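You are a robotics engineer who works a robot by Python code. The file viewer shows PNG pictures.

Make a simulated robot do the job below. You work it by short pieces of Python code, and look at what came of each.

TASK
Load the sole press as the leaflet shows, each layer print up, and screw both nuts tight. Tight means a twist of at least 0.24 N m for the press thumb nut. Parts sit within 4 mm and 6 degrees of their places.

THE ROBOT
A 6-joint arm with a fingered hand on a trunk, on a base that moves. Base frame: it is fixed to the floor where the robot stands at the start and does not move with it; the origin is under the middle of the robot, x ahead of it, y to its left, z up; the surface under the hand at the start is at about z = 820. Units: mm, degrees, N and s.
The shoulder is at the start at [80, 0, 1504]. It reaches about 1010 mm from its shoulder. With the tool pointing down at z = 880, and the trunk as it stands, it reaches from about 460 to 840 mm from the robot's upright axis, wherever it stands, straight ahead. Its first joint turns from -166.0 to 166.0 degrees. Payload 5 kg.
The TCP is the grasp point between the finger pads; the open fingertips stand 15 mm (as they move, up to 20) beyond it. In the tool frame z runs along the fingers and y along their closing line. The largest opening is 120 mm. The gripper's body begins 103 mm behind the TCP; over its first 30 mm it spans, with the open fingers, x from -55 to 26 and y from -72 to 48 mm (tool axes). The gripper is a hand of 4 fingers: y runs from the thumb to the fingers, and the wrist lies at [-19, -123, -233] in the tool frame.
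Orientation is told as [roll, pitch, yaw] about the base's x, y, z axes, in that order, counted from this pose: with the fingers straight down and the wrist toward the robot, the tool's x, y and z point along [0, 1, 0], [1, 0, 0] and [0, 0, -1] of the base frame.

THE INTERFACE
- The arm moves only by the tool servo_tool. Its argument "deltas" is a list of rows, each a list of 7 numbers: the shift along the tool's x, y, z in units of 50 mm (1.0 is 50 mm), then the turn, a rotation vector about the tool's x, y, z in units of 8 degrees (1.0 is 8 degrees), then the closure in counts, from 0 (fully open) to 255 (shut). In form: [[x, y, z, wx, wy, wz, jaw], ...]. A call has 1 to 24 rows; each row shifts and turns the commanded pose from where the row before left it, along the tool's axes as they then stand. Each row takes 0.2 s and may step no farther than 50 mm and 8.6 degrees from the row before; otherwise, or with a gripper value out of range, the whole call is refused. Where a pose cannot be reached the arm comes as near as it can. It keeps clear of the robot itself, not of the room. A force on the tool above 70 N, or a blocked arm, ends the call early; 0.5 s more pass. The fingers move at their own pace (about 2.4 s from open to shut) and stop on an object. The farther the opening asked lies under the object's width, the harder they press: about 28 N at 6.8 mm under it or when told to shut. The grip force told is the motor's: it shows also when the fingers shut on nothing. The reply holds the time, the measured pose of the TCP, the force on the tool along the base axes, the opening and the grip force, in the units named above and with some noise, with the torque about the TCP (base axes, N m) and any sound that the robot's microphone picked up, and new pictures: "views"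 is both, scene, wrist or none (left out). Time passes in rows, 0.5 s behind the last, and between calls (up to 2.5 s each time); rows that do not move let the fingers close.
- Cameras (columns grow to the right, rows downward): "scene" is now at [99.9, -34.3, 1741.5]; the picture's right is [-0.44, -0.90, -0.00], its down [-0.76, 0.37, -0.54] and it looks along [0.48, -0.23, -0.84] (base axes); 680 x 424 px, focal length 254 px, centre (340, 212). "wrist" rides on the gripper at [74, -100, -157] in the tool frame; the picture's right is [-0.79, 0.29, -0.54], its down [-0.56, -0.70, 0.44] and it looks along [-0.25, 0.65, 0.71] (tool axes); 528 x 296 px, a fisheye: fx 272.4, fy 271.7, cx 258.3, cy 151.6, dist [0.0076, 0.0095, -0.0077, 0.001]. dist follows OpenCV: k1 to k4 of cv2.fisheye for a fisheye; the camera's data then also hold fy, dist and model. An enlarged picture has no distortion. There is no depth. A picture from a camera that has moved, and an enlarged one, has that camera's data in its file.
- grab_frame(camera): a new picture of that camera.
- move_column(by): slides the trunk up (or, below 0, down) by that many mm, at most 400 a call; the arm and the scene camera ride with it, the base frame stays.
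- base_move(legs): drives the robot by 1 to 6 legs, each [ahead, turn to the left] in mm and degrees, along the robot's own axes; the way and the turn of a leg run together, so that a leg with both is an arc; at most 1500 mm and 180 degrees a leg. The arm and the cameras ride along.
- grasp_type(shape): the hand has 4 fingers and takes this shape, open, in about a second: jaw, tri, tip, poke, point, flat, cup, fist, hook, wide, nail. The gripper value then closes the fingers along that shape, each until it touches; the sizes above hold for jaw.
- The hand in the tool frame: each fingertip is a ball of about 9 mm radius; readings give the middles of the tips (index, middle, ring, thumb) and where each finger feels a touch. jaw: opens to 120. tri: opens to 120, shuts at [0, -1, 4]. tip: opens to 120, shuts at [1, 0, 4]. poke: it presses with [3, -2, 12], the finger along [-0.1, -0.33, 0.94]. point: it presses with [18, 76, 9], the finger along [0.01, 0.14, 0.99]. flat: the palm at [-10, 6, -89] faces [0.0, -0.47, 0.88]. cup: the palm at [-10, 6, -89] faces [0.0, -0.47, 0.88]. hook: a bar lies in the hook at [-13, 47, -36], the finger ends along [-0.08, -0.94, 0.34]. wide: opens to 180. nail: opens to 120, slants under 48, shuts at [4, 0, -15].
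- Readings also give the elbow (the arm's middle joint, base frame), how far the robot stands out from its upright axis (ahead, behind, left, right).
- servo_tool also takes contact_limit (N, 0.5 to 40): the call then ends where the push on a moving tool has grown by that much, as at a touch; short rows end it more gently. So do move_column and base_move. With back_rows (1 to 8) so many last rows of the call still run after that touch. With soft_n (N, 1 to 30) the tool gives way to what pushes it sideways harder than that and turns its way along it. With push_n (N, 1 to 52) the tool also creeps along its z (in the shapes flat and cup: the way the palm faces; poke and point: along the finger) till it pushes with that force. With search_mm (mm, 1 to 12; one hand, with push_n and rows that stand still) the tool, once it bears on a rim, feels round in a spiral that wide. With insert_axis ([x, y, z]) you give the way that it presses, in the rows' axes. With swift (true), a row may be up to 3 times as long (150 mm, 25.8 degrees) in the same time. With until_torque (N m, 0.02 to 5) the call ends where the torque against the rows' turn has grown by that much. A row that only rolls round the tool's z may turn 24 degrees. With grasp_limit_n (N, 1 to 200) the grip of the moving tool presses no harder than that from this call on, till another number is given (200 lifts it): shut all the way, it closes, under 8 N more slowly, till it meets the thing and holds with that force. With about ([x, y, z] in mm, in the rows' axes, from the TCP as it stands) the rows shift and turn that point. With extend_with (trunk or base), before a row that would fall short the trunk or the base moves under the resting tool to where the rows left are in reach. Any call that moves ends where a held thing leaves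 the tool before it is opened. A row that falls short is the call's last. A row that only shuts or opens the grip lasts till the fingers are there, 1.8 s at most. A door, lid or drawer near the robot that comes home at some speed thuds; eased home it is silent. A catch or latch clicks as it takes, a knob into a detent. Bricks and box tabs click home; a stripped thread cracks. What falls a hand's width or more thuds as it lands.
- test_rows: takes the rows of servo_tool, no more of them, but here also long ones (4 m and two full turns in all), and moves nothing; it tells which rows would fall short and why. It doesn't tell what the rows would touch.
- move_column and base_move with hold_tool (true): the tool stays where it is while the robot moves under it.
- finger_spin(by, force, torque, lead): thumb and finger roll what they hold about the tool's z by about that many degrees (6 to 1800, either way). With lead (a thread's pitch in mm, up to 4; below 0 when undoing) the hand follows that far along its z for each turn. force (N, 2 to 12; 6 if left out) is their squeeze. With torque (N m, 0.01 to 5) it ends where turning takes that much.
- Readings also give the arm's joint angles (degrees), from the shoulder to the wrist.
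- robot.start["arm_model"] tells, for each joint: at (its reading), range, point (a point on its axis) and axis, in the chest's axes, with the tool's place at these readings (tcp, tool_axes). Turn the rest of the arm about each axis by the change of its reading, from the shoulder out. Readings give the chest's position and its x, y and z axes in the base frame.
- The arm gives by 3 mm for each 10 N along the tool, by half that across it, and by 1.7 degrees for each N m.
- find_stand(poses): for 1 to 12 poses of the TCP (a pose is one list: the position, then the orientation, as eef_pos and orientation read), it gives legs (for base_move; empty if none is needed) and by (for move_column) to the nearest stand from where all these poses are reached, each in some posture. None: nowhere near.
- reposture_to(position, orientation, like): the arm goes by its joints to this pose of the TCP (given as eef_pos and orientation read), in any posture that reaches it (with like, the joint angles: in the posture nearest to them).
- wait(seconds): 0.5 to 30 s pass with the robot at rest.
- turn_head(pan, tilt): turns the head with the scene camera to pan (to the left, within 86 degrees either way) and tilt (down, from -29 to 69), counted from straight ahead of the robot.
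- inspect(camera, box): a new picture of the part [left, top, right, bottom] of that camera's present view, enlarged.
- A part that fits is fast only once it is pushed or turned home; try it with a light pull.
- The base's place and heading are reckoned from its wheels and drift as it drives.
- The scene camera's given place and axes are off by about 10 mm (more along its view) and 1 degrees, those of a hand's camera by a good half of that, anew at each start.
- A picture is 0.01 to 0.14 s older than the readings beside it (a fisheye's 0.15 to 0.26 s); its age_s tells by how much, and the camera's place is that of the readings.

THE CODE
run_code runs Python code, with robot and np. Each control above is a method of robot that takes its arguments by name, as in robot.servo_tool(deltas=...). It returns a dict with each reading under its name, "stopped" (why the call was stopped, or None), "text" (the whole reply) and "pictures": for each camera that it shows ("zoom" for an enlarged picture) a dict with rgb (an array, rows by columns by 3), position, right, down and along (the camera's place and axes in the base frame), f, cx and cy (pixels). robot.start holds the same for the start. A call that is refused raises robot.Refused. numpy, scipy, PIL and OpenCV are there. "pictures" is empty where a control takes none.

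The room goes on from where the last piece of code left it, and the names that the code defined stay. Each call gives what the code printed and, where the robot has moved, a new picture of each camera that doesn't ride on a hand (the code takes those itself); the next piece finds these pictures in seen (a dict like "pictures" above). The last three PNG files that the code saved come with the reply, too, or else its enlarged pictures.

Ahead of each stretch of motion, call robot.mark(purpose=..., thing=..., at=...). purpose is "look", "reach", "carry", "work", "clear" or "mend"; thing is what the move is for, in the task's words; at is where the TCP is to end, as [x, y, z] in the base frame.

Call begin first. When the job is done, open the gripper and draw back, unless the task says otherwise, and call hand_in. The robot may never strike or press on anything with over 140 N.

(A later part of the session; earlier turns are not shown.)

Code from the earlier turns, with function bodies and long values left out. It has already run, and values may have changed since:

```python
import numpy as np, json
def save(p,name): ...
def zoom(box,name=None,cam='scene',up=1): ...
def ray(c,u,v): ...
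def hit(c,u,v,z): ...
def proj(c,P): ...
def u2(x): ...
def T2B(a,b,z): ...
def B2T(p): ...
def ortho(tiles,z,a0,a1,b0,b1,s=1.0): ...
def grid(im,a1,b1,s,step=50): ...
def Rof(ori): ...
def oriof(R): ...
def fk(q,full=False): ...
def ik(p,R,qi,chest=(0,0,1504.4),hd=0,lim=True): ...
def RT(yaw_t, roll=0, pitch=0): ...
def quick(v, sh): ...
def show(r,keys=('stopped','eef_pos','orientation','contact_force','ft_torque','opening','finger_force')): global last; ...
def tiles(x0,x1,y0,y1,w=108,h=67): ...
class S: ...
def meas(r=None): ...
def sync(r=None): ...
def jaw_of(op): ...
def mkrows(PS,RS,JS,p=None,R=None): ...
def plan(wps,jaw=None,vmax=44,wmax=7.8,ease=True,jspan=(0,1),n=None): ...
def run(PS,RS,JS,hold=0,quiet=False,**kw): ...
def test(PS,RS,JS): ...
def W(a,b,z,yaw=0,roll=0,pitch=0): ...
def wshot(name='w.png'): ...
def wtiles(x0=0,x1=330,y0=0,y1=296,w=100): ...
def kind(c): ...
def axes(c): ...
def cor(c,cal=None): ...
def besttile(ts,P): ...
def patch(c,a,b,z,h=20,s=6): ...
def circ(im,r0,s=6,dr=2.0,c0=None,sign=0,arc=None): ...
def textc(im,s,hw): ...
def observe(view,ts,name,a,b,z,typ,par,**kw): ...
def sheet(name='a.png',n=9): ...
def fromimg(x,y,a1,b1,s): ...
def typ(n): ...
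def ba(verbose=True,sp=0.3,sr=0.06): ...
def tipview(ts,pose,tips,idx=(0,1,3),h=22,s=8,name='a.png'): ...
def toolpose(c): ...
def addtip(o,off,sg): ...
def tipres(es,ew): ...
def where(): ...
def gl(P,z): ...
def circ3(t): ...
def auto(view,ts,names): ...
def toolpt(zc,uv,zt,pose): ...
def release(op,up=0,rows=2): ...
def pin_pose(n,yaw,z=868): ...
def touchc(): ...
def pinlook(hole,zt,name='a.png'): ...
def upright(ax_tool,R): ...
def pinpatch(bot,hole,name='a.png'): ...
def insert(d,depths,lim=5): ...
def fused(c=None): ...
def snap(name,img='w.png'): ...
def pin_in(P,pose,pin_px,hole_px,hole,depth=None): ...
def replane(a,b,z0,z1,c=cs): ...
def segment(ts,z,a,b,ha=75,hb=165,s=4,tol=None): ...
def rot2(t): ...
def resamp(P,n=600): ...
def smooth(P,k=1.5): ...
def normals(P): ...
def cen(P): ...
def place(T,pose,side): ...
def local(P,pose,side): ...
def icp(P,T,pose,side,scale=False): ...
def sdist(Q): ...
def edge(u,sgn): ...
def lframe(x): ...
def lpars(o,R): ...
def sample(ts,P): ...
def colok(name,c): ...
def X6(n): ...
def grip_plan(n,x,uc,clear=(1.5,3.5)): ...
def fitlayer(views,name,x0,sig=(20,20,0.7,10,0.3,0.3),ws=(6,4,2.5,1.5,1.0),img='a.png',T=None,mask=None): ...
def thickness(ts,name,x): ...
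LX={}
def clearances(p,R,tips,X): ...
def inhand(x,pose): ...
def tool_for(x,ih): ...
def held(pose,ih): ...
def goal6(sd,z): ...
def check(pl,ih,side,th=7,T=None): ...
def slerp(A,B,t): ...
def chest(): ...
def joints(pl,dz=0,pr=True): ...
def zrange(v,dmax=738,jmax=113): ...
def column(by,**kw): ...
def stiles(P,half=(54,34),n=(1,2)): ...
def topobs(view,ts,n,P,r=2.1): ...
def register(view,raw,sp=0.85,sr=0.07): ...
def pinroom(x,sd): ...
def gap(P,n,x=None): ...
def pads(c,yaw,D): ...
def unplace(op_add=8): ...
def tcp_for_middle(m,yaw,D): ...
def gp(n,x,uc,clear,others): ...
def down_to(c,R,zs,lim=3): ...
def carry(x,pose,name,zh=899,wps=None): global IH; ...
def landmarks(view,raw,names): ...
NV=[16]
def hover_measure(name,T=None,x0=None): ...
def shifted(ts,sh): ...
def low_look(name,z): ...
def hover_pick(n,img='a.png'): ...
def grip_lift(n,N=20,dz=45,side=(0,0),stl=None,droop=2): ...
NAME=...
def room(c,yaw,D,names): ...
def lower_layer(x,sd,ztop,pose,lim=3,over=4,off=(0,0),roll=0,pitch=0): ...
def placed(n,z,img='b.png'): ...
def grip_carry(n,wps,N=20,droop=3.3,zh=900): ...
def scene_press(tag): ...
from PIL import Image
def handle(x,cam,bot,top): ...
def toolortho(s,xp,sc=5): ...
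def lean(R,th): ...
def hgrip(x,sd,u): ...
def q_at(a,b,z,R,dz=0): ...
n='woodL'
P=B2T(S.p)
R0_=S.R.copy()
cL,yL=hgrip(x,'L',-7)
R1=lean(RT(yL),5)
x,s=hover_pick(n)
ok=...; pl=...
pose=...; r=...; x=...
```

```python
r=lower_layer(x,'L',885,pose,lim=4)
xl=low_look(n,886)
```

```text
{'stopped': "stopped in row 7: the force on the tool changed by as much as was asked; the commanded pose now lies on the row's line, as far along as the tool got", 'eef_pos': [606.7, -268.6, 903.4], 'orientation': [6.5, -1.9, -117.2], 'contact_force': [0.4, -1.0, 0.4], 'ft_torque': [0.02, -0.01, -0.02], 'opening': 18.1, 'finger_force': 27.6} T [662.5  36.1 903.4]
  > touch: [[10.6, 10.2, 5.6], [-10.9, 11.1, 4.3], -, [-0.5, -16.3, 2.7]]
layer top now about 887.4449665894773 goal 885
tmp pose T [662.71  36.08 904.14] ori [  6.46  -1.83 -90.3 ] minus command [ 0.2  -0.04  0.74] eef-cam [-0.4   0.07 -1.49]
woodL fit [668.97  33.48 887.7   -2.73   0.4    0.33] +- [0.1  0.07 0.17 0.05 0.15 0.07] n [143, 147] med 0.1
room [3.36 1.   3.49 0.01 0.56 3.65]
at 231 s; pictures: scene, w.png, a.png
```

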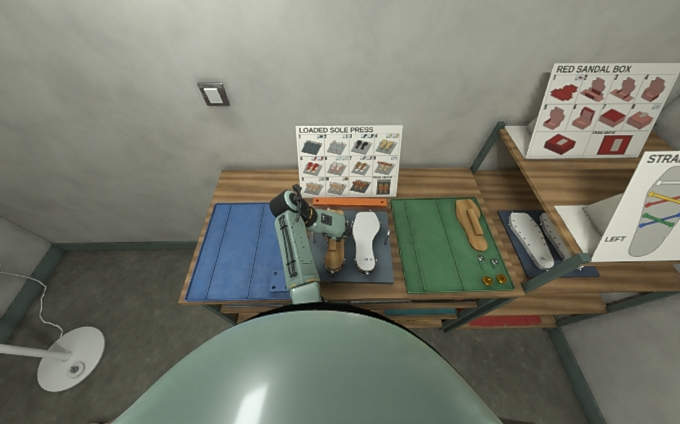

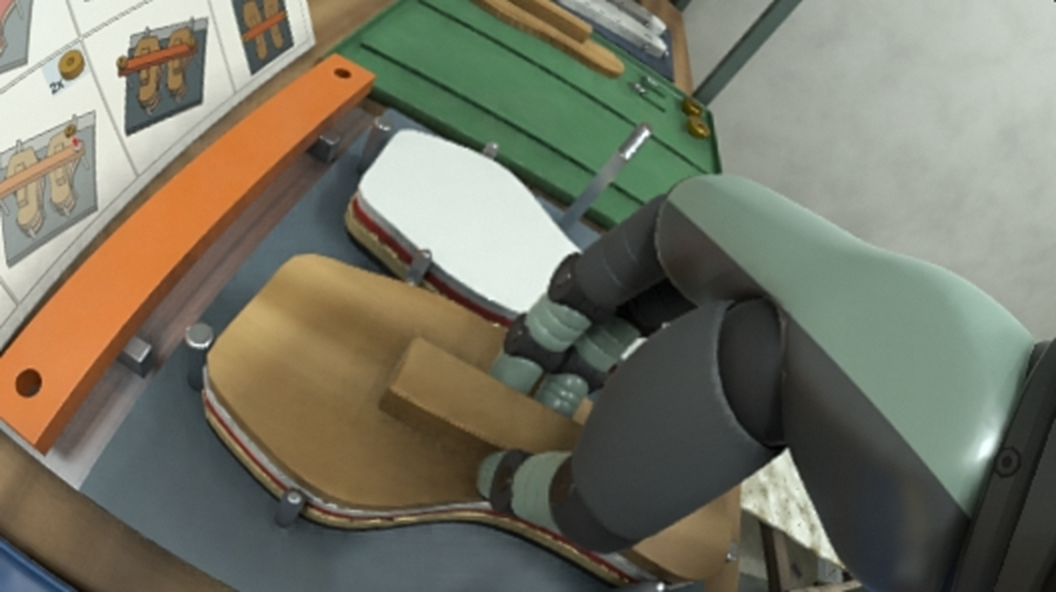

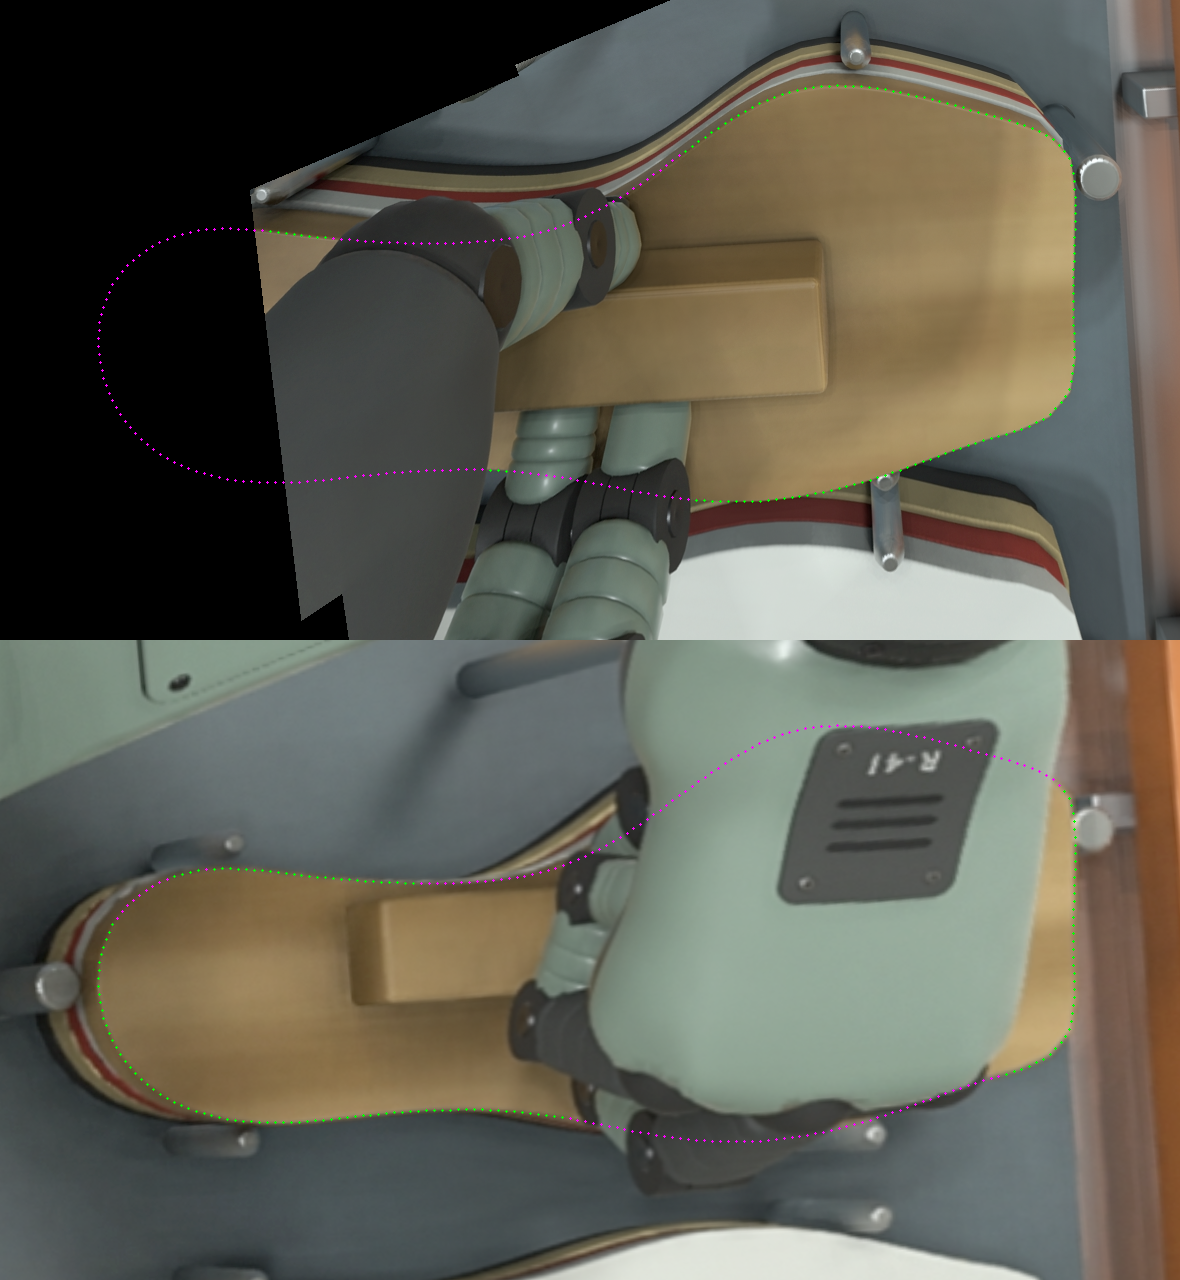

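```python
z=cor(zoom([470,100,620,300],'a.png',up=2))
cs=cor(robot.grab_frame(camera='scene')['pictures']['scene'])
print(z['rgb'].shape,B2T(cs['position']))
zw=cor(zoom([290,0,440,100],'w.png',cam='wrist',up=2)); print(zw['rgb'].shape,B2T(zw['position']))
```

```text
(424, 680, 3) [ 200.87    4.95 1710.49]
(528, 528, 3) [ 724.75  142.88 1071.57]
at 231 s; pictures: a.png, w.png
```

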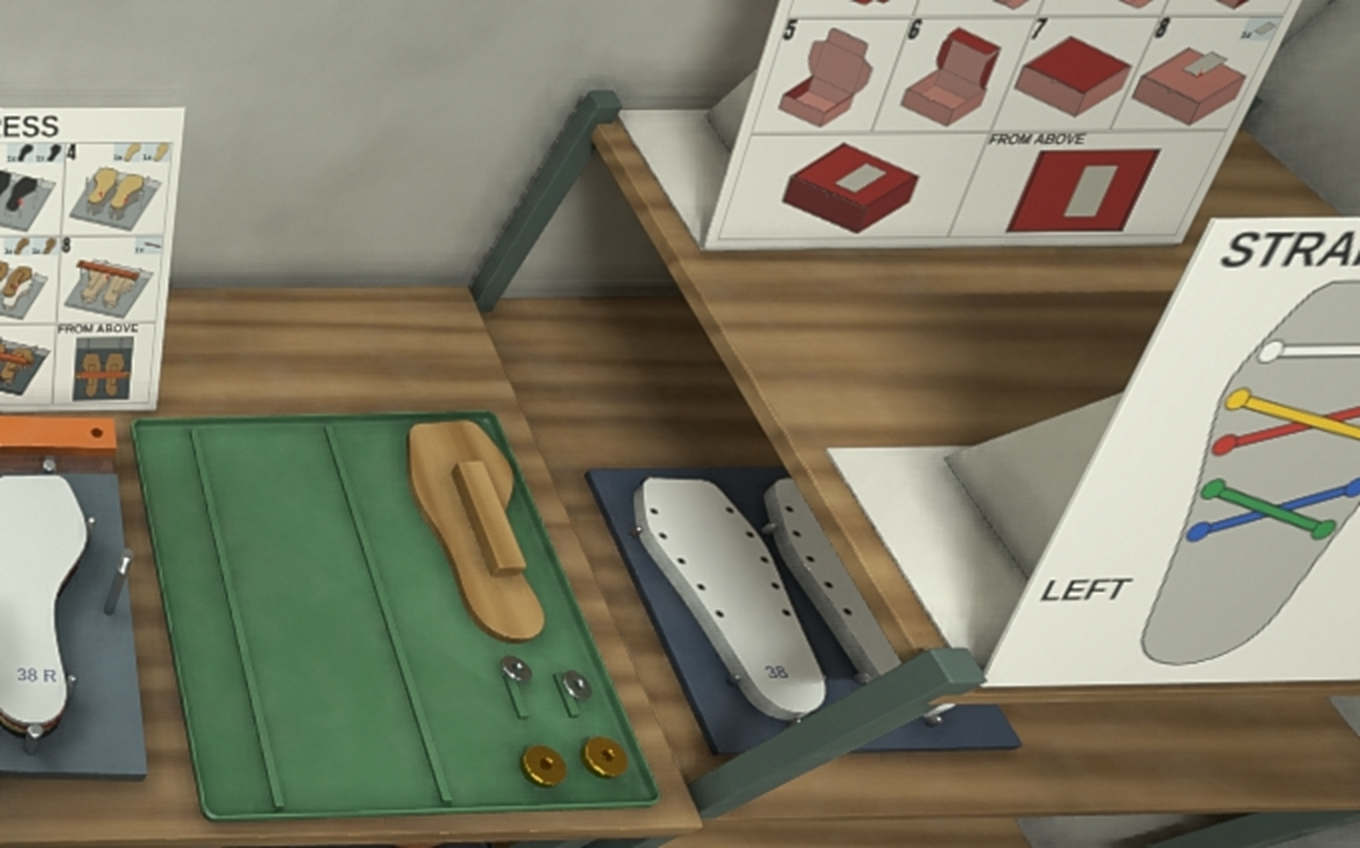

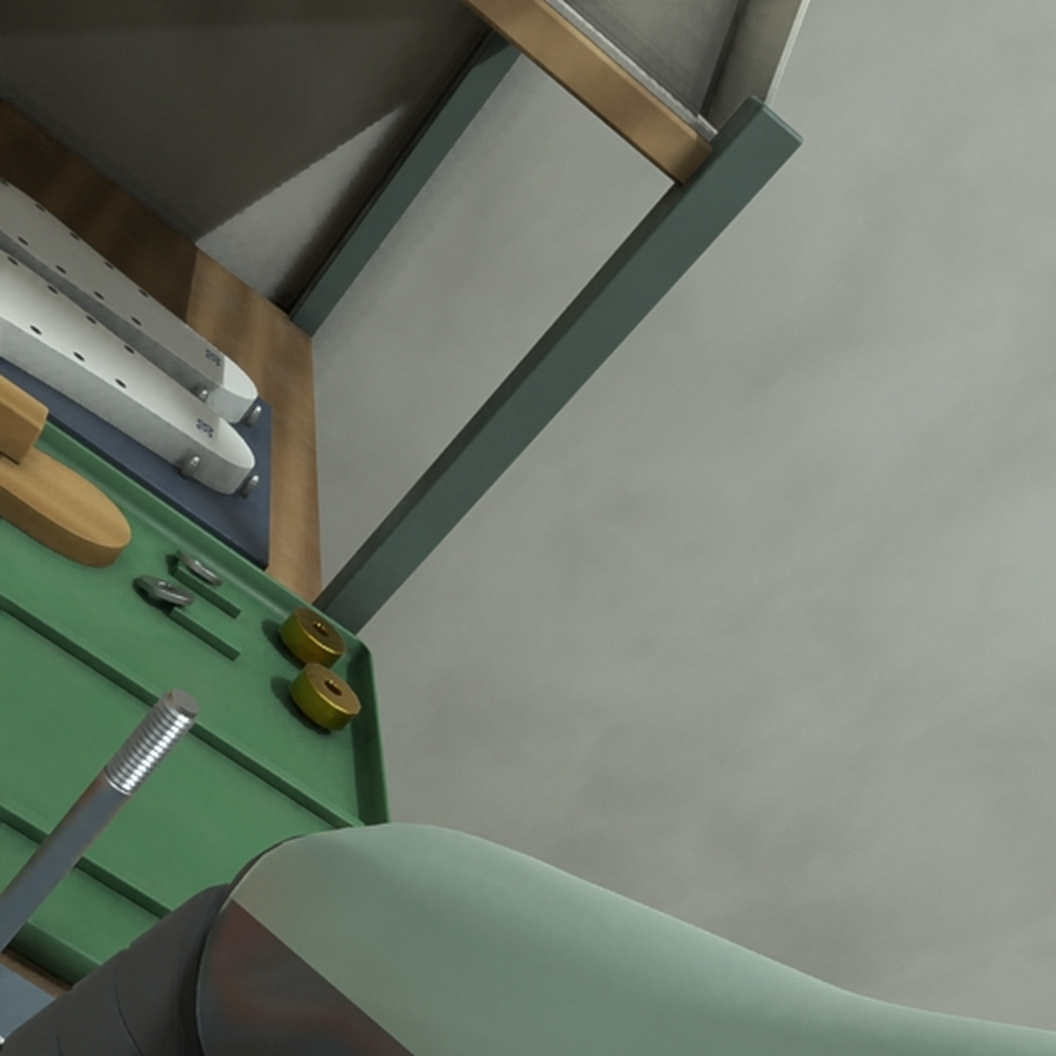

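```python
def tri(obs):
    A=np.zeros((3,3));b=np.zeros(3)
    for c,uv in obs:
        d=ray(c,*uv); M=np.eye(3)-np.outer(d,d); A+=M; b+=M@np.array(c['position'])
    p=np.linalg.solve(A,b); res=[np.linalg.norm(np.cross(p-c['position'],ray(c,*uv))) for c,uv in obs]
    return B2T(p),np.round(res,1)
print('post top near-left',tri([(z,(950/2,686/2)),(zw,(802/2,140/2))]))
print('post top far-left',tri([(z,(930/2,650/2)),(zw,(766/2,107/2))]))
p1=tri([(z,(913/2,648/2)),(zw,(712/2,148/2))]); print('board near corner',p1)
print('board far corner',B2T(hit(z,598/2,126/2,p1[0][2])))
print('table edge',B2T(hit(z,701/2,826/2,820)),B2T(hit(z,470/2,288/2,820)))
```

```text
post top near-left (array([ 502.86, -646.98, 1076.99]), array([1.3, 1.3]))
post top far-left (array([ 525.78, -644.48, 1078.06]), array([0.1, 0.1]))
board near corner (array([ 532.85, -649.82, 1060.15]), array([3., 3.]))
board far corner [1078.66 -618.45 1060.15]
table edge [ 489.46 -639.25  820.  ] [1100.76 -605.68  820.  ]
at 231 s; pictures: none, as the robot has not moved
```

```python
n='woodR'; LX[n][2]=835
cR,yR=hgrip(LX[n],'R',-18); R1=lean(RT(yR),7); print(cR,yR,q_at(*cR,852,R1,-140))
P=B2T(S.p); R0_=S.R.copy()
robot.mark(purpose='clear',thing=NAME['woodL'],at=list(T2B(P[0],P[1],935)))
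r=run([S.p],[S.R],[jaw_of(38)])
pl=plan([(T2B(P[0],P[1],918),R0_),(T2B(P[0]+1,P[1]-6,940),R0_),(T2B(676,-75,975),slerp(R0_,R1,0.25)),(T2B(715,-290,1010),slerp(R0_,R1,0.7)),(T2B(cR[0],cR[1]+2,1022),R1)])
t=test(*pl); print(len(pl[0]),t); _=joints(pl)
if 'every row' in t:
    robot.mark(purpose='reach',thing=NAME[n],at=list(T2B(*cR,882)))
    r=run(*pl)
    if not r['stopped']:
        p,R,_=fused(); print(B2T(p))
        r=column(-140,contact_limit=15) if abs(B2T(p)[1]-cR[1])>8 else column(-140)
        x,s=hover_pick(n)
```

```text
[ 765.61 -526.23] -86.02627842230946 (array([ 39.,  55.,  32., -28., -58.,  60.]), np.float64(0.0))
{'stopped': None, 'eef_pos': [606.7, -268.6, 903.2], 'orientation': [6.5, -1.9, -117.2], 'contact_force': [-0.7, -0.9, -0.2], 'ft_torque': [0.02, 0.02, 0.02], 'opening': 37.5, 'finger_force': 0.1} T [662.5  36.1 903.2]
16 every row is in reach
fingertips at the last pose, as now bent (base frame): [[444.0, -845.0, 1018.0], [423.0, -836.0, 1016.0], [410.0, -791.0, 1083.0], [456.0, -787.0, 1017.0]]
j6 [-108 -109 -108 -106 -103 -101  -98  -96  -93  -90  -86  -83  -78  -73  -68  -65] elbow min 40.0 err 0.0
{'stopped': None, 'eef_pos': [445.2, -815.6, 1021.0], 'orientation': [7.1, -0.4, -112.9], 'contact_force': [-0.4, -0.5, 0.9], 'ft_torque': [0.03, 0.03, -0.03], 'opening': 37.0, 'finger_force': 0.1} T [ 767.  -524.6 1021. ]
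  off command by [ 1.03 -0.93 -1.  ]
[ 766.78 -524.86 1021.61]
{'stopped': None, 'eef_pos': [445.7, -816.3, 882.7], 'orientation': [7.1, -0.4, -112.9], 'contact_force': [0.5, 0.5, -0.4], 'ft_torque': [-0.01, 0.04, -0.03], 'opening': 37.0, 'finger_force': 0.2} T [ 767.7 -525.   882.7]
[74.2, -27.9, 1344.2]
p38 pose T [ 767.01 -524.75  882.98] ori [  7.12  -0.31 -85.96] minus command [ 1.4  -0.52  1.08] eef-cam [ 1.4  -0.47 -0.56]
woodR fit [ 783.3  -519.41  834.67    7.52    0.      0.02] +- [0.11 0.1  0.26 0.07 0.1  0.1 ] n [169] med 0.01
  seen minus map [ 0.42  0.01 -0.33  0.09  0.    0.02]
at 239 s; pictures: scene, w.png, a.png
```

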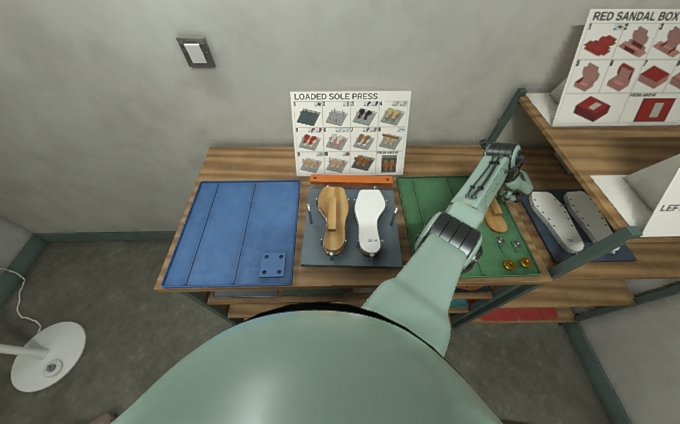

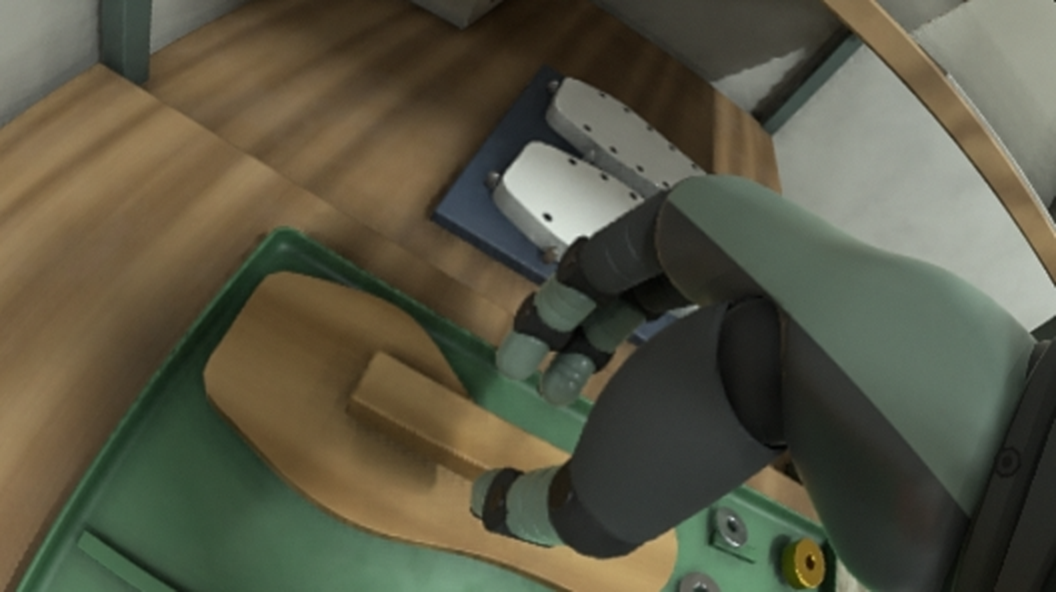

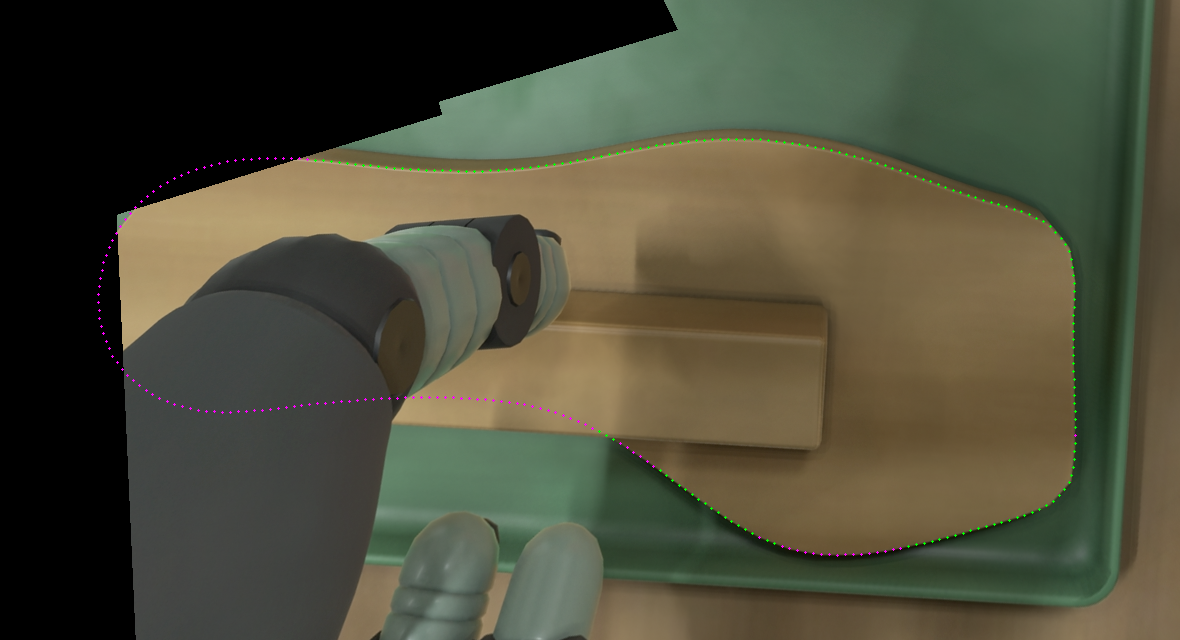

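```python
VW={}
def wz(box):
    t=zoom(box,cam='wrist'); t=dict(t); t['position']=np.array(t['position'])+fused()[2]; return cor(t)
VW['p38']=[wz([340,245,400,296]),wz([375,255,425,296])]
VW['s38']=[cor(t) for t in stiles([T2B(615,-530,830),T2B(540,-535,835)],half=(30,19))]
LX[n]=x.copy(); cR,yR=hgrip(x,'R',-18); R1=lean(RT(yR),7)
robot.mark(purpose='reach',thing=NAME[n],at=list(T2B(*cR,852.5)))
r=down_to(cR,R1,(876,868,861,857,854.5,853),lim=3)
if not r['stopped']:
    r=run([S.p+[0,0,0.2]],[S.R],[255],grasp_limit_n=28); print(r['fingertips'])
    x,s=hover_pick(n)
    VW['p39']=[wz([340,225,400,285]),wz([375,240,430,296])]
Image.fromarray(np.hstack([t['rgb'] for t in VW['p38']])).save('b.png')
```

```text
{'stopped': None, 'eef_pos': [443.3, -817.1, 851.9], 'orientation': [7.1, -0.4, -112.9], 'contact_force': [-0.1, 0.1, -0.4], 'ft_torque': [0.01, 0.0, 0.02], 'opening': 37.0, 'finger_force': 0.0} T [ 765.9 -526.8  851.9]
z 851.984717855133
{'stopped': None, 'eef_pos': [443.2, -817.0, 851.7], 'orientation': [7.1, -0.5, -112.9], 'contact_force': [-0.7, -0.5, 0.8], 'ft_torque': [-0.07, 0.01, -0.06], 'opening': 21.8, 'finger_force': 28.1} T [ 765.8 -526.7  851.7]
  > touch: [[10.5, 13.0, 5.4], [-12.4, 13.5, 4.7], -, [0.2, -13.3, 2.9]]
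  off command by [-0.44 -0.34 -1.5 ]
[[11.6, 18.8, 4.7], [-11.0, 18.8, 4.1], [-32.7, -8.2, -68.3], [0.5, -19.9, 3.4]]
p39 pose T [ 765.16 -526.48  851.81] ori [  7.03  -0.45 -85.98] minus command [-0.89 -0.23 -1.39] eef-cam [ 1.3  -0.54 -0.22]
woodR fit [ 783.14 -519.17  834.33    7.27   -0.      0.04] +- [0.13 0.1  0.25 0.07 0.1  0.1 ] n [167] med 0.01
  seen minus map [-0.15  0.24 -0.35 -0.24 -0.01  0.02]
at 242 s; pictures: scene, w.png, a.png, b.png
```

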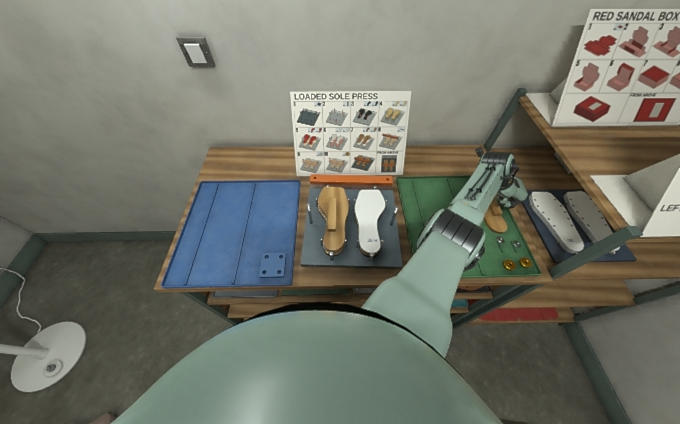

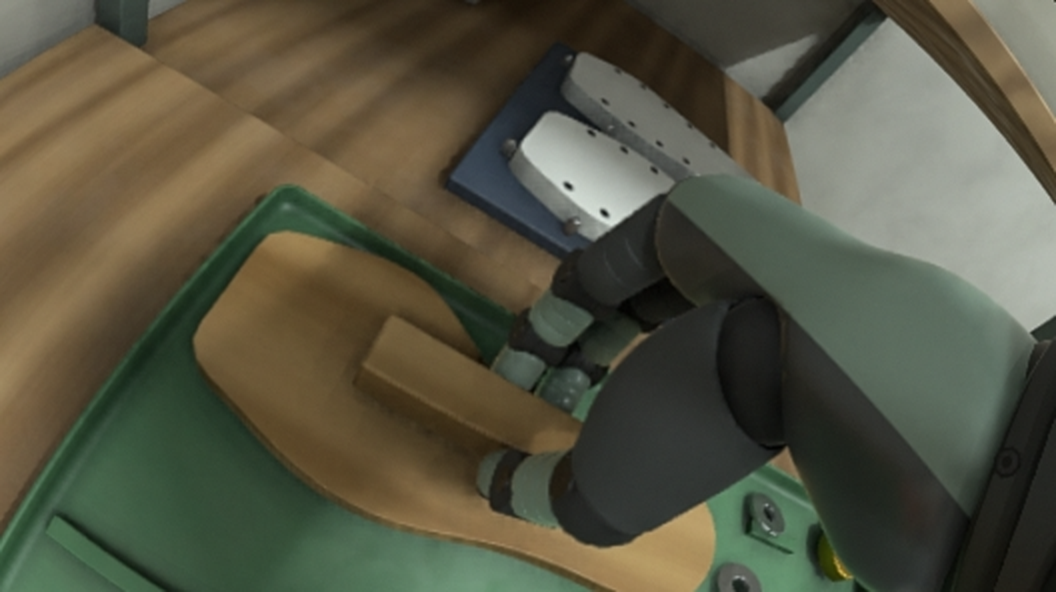

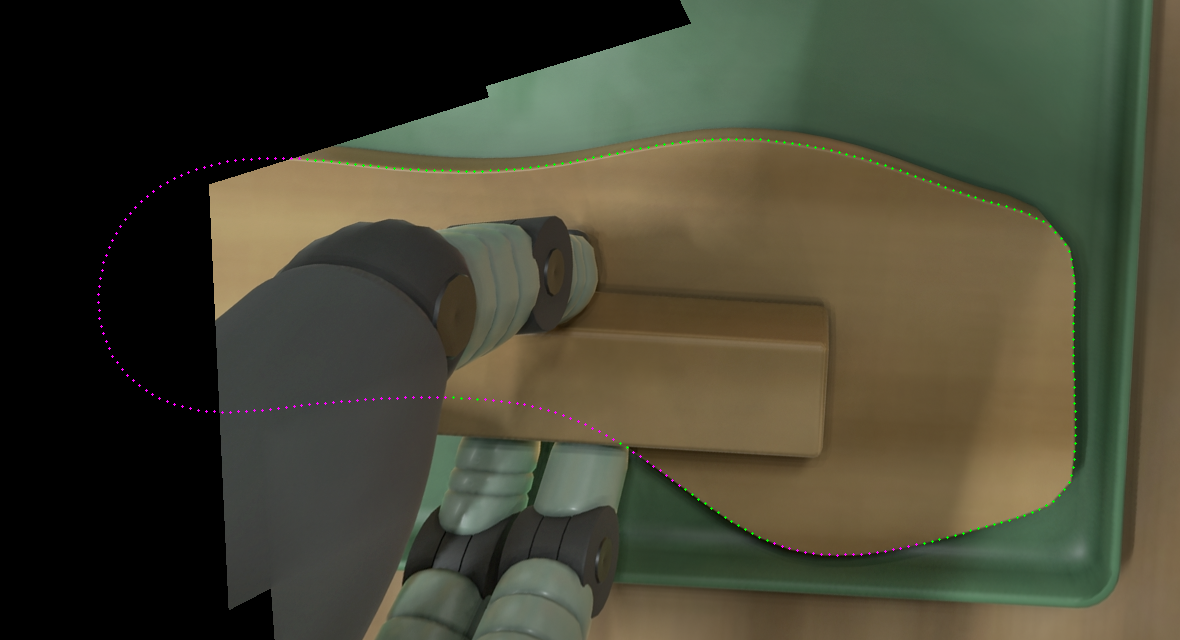

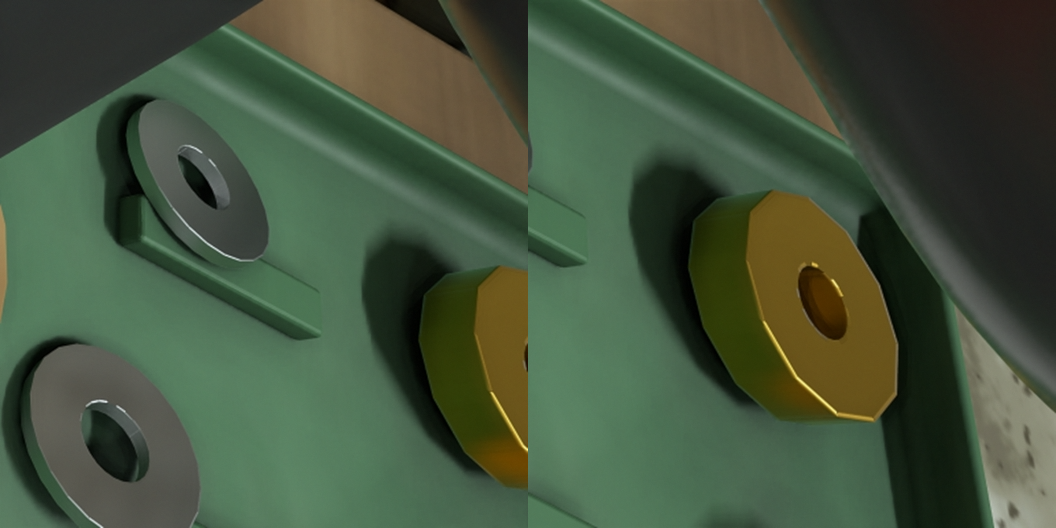

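```python
ih=inhand(x,s['pose'])
robot.mark(purpose='carry',thing=NAME[n],at=list(T2B(654,-88,904)))
r=column(140); print(r.get('touch'),r['opening'])
NV[0]+=1; s=snap('p%d'%NV[0]); ws=[cor(t) for t in s['w']]
x0=held(s['pose'],ih)
xh=fitlayer([ws],n,x0,sig=(3,3,1,3,3,5),ws=(8,6,4,2.5,1.5,1)); print(xh-x0)
S.p=s['pose'][0].copy()
pl,ok=carry(xh,s['pose'],n,zh=899,wps=lambda P,H:[(725,-380,993,0.35),(680,-220,990,0.7),(661,-118,984,0.92),(H[0]+1,H[1]+1,955,1),(H[0],H[1],932,1)])
print(B2T(np.array(pl[0])).round())
```

```text
{'stopped': None, 'eef_pos': [443.3, -816.9, 992.1], 'orientation': [7.0, -0.4, -112.9], 'contact_force': [-0.7, 0.0, -1.7], 'ft_torque': [0.02, 0.07, 0.03], 'opening': 19.1, 'finger_force': 28.0} T [ 765.8 -526.6  992.1]
  > touch: [[12.0, 13.1, 5.7], [-12.3, 12.7, 5.4], -, [0.4, -13.6, 2.7]]
[74.7, -28.4, 1484.4]
[[12.0, 13.1, 5.7], [-12.3, 12.7, 5.4], None, [0.4, -13.6, 2.7]] 19.1
p40 pose T [ 765.96 -526.65  991.76] ori [  6.99  -0.38 -85.91] minus command [ 0.8  -0.17 -0.34] eef-cam [-0.22  0.08  0.67]
woodR fit [ 784.07 -519.52  974.27    8.78    0.26    1.23] +- [0.27 0.19 0.5  0.15 0.36 0.38] n [156] med 0.03
[ 0.15 -0.21 -0.    1.44  0.19  1.16]
hover [652.92 -88.12 921.1 ] [  8.24  -0.54 -90.6 ]
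13 every row is in reach
fingertips at the last pose, as now bent (base frame): [[544.0, -396.0, 919.0], [523.0, -386.0, 917.0], [505.0, -348.0, 995.0], [551.0, -356.0, 919.0]]
least room to a post (np.float64(9.0), (730, -34), 12) farthest a 895
j6 [ -64  -72  -77  -82  -86  -90  -93  -97 -100 -103 -104 -101  -99] elbow min 44.0 err 0.0
[[ 760. -504.  992.]
 [ 748. -463.  993.]
 [ 737. -421.  993.]
 [ 725. -380.  993.]
 [ 713. -339.  993.]
 [ 701. -298.  992.]
 [ 689. -256.  991.]
 [ 679. -215.  990.]
 [ 671. -173.  988.]
 [ 664. -131.  986.]
 [ 655.  -94.  969.]
 [ 653.  -88.  936.]
 [ 653.  -88.  921.]]
at 244 s; pictures: scene, w.png, a.png
```

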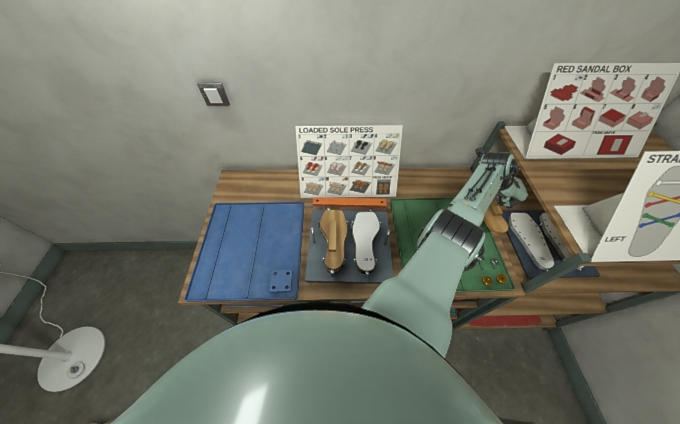

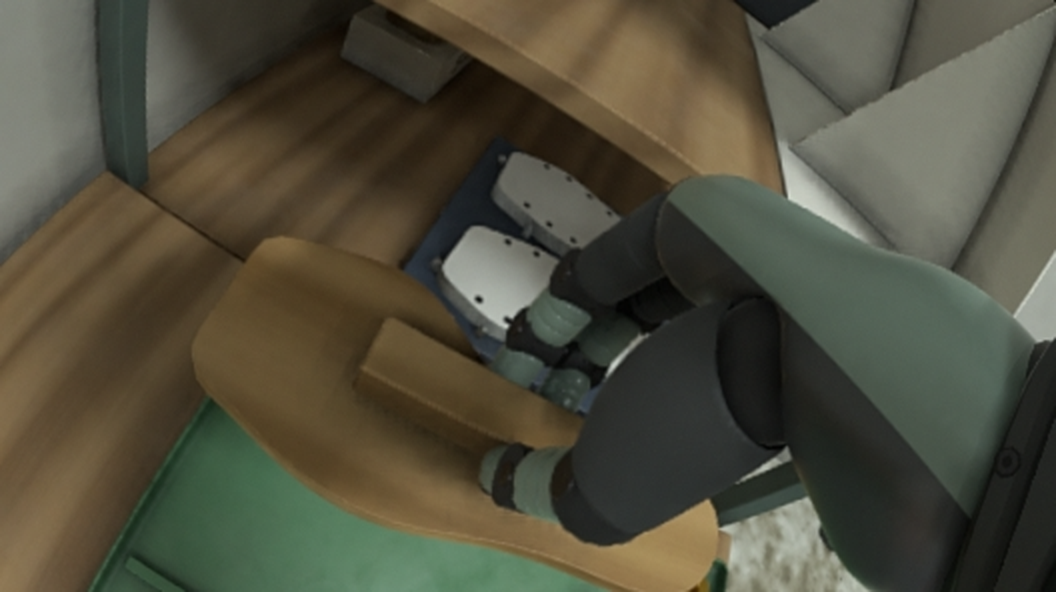

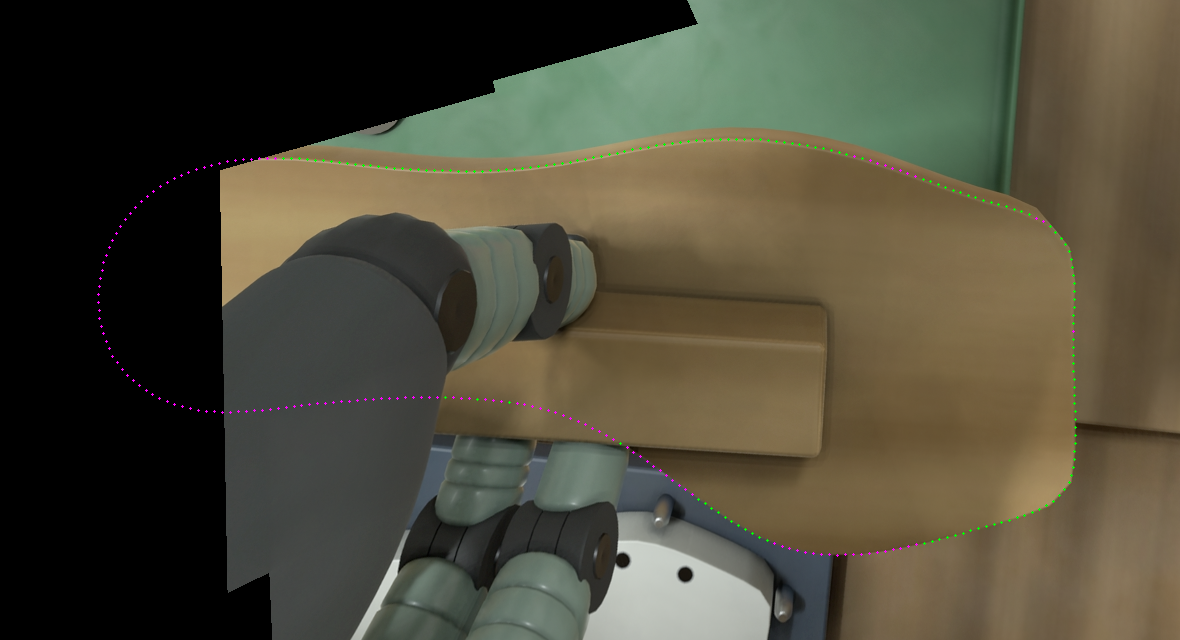

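```python
r=run(*pl,hold=3)
if not r['stopped']: x,pose=hover_measure(n)
```

```text
{'stopped': None, 'eef_pos': [542.4, -376.7, 921.9], 'orientation': [8.2, 0.0, -117.7], 'contact_force': [-1.3, -0.7, -1.7], 'ft_torque': [0.03, 0.03, -0.02], 'opening': 19.5, 'finger_force': 27.8} T [654.3 -89.4 921.9]
  > touch: [[10.1, 12.8, 4.5], [-11.3, 12.1, 4.1], -, [-0.3, -13.3, 3.0]]
  off command by [ 0.65 -1.77  0.8 ]
p41 pose T [653.44 -88.97 922.02] ori [  8.2    0.01 -90.8 ] minus command [ 0.52 -0.85  0.93] eef-cam [ 1.72 -0.86 -0.25]
p41 shift [-0.6   1.24  0.07] turn [-0.   -0.02 -0.03] res {'gLbi': 1.2, 'gRbi': 0.2, 'barR': 0.7}
sp41 shift [ 0.36 -0.06 -0.22] turn [-0. -0.  0.] res {'gRhi': 0.3, 'gRho': 1.0, 'barR': 0.6}
woodR fit [671.97 -82.94 904.35   2.61   0.99   0.54] +- [0.12 0.09 0.25 0.05 0.19 0.08] n [190, 166] med 0.18
goal [671.93 -82.54   4.1 ] room [ 0.03  3.17  3.98 -0.22  2.2   2.78]
at 248 s; pictures: scene, w.png, b.png, a.png
```

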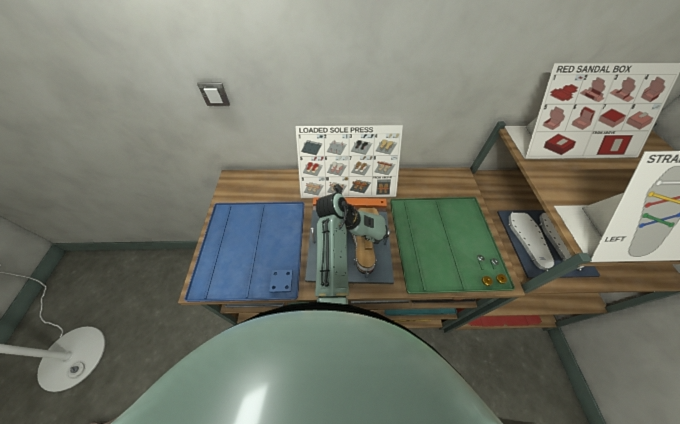

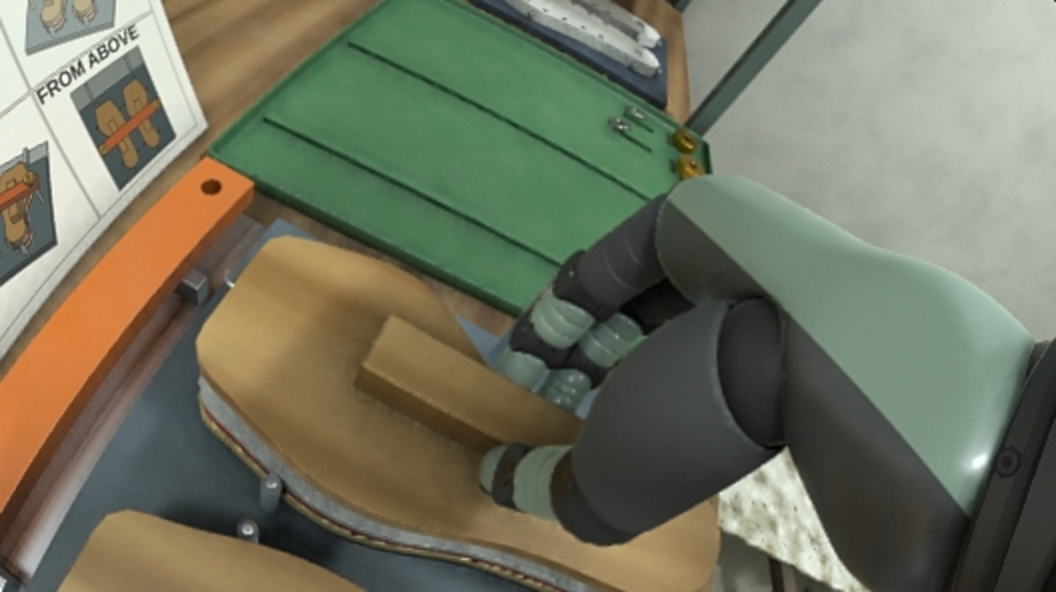

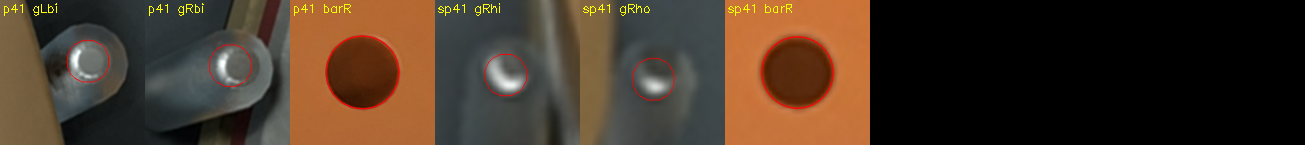

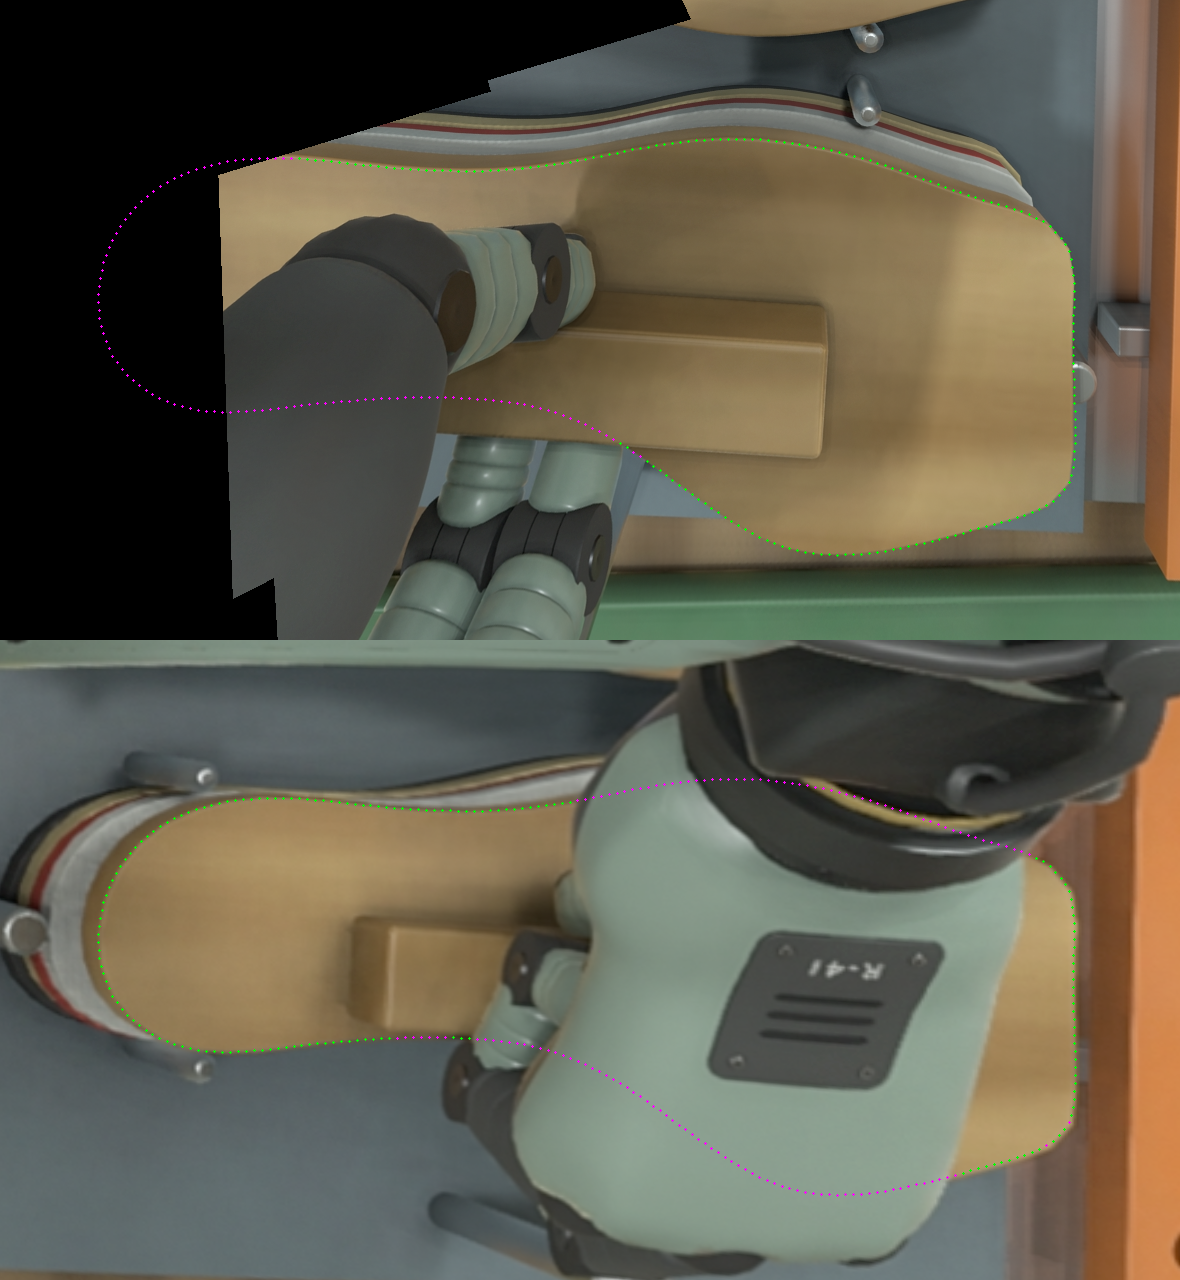

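```python
r=lower_layer(x,'R',886,pose,lim=4)
xl=low_look(n,887)
```

```text
{'stopped': "stopped in row 8: the force on the tool changed by as much as was asked; the commanded pose now lies on the row's line, as far along as the tool got", 'eef_pos': [541.1, -372.6, 903.1], 'orientation': [8.7, -1.2, -116.2], 'contact_force': [-0.1, -1.3, -1.4], 'ft_torque': [0.02, 0.06, 0.02], 'opening': 19.5, 'finger_force': 28.3} T [651.3 -86.3 903.1]
  > touch: [[9.6, 13.4, 5.4], [-11.6, 13.1, 3.7], -, [0.2, -13.5, 3.4]]
layer top now about 885.5549996591268 goal 886
tmp pose T [651.42 -87.15 903.23] ori [  8.74  -1.13 -89.29] minus command [ 0.14 -0.81  0.13] eef-cam [-0.28  1.63 -0.27]
woodR fit [669.95 -81.29 886.94   4.07   0.55   0.12] +- [0.1  0.07 0.19 0.04 0.14 0.07] n [189, 170] med 0.09
room [3.22 0.95 3.32 0.23 0.1  4.04]
at 250 s; pictures: scene, w.png, a.png
```

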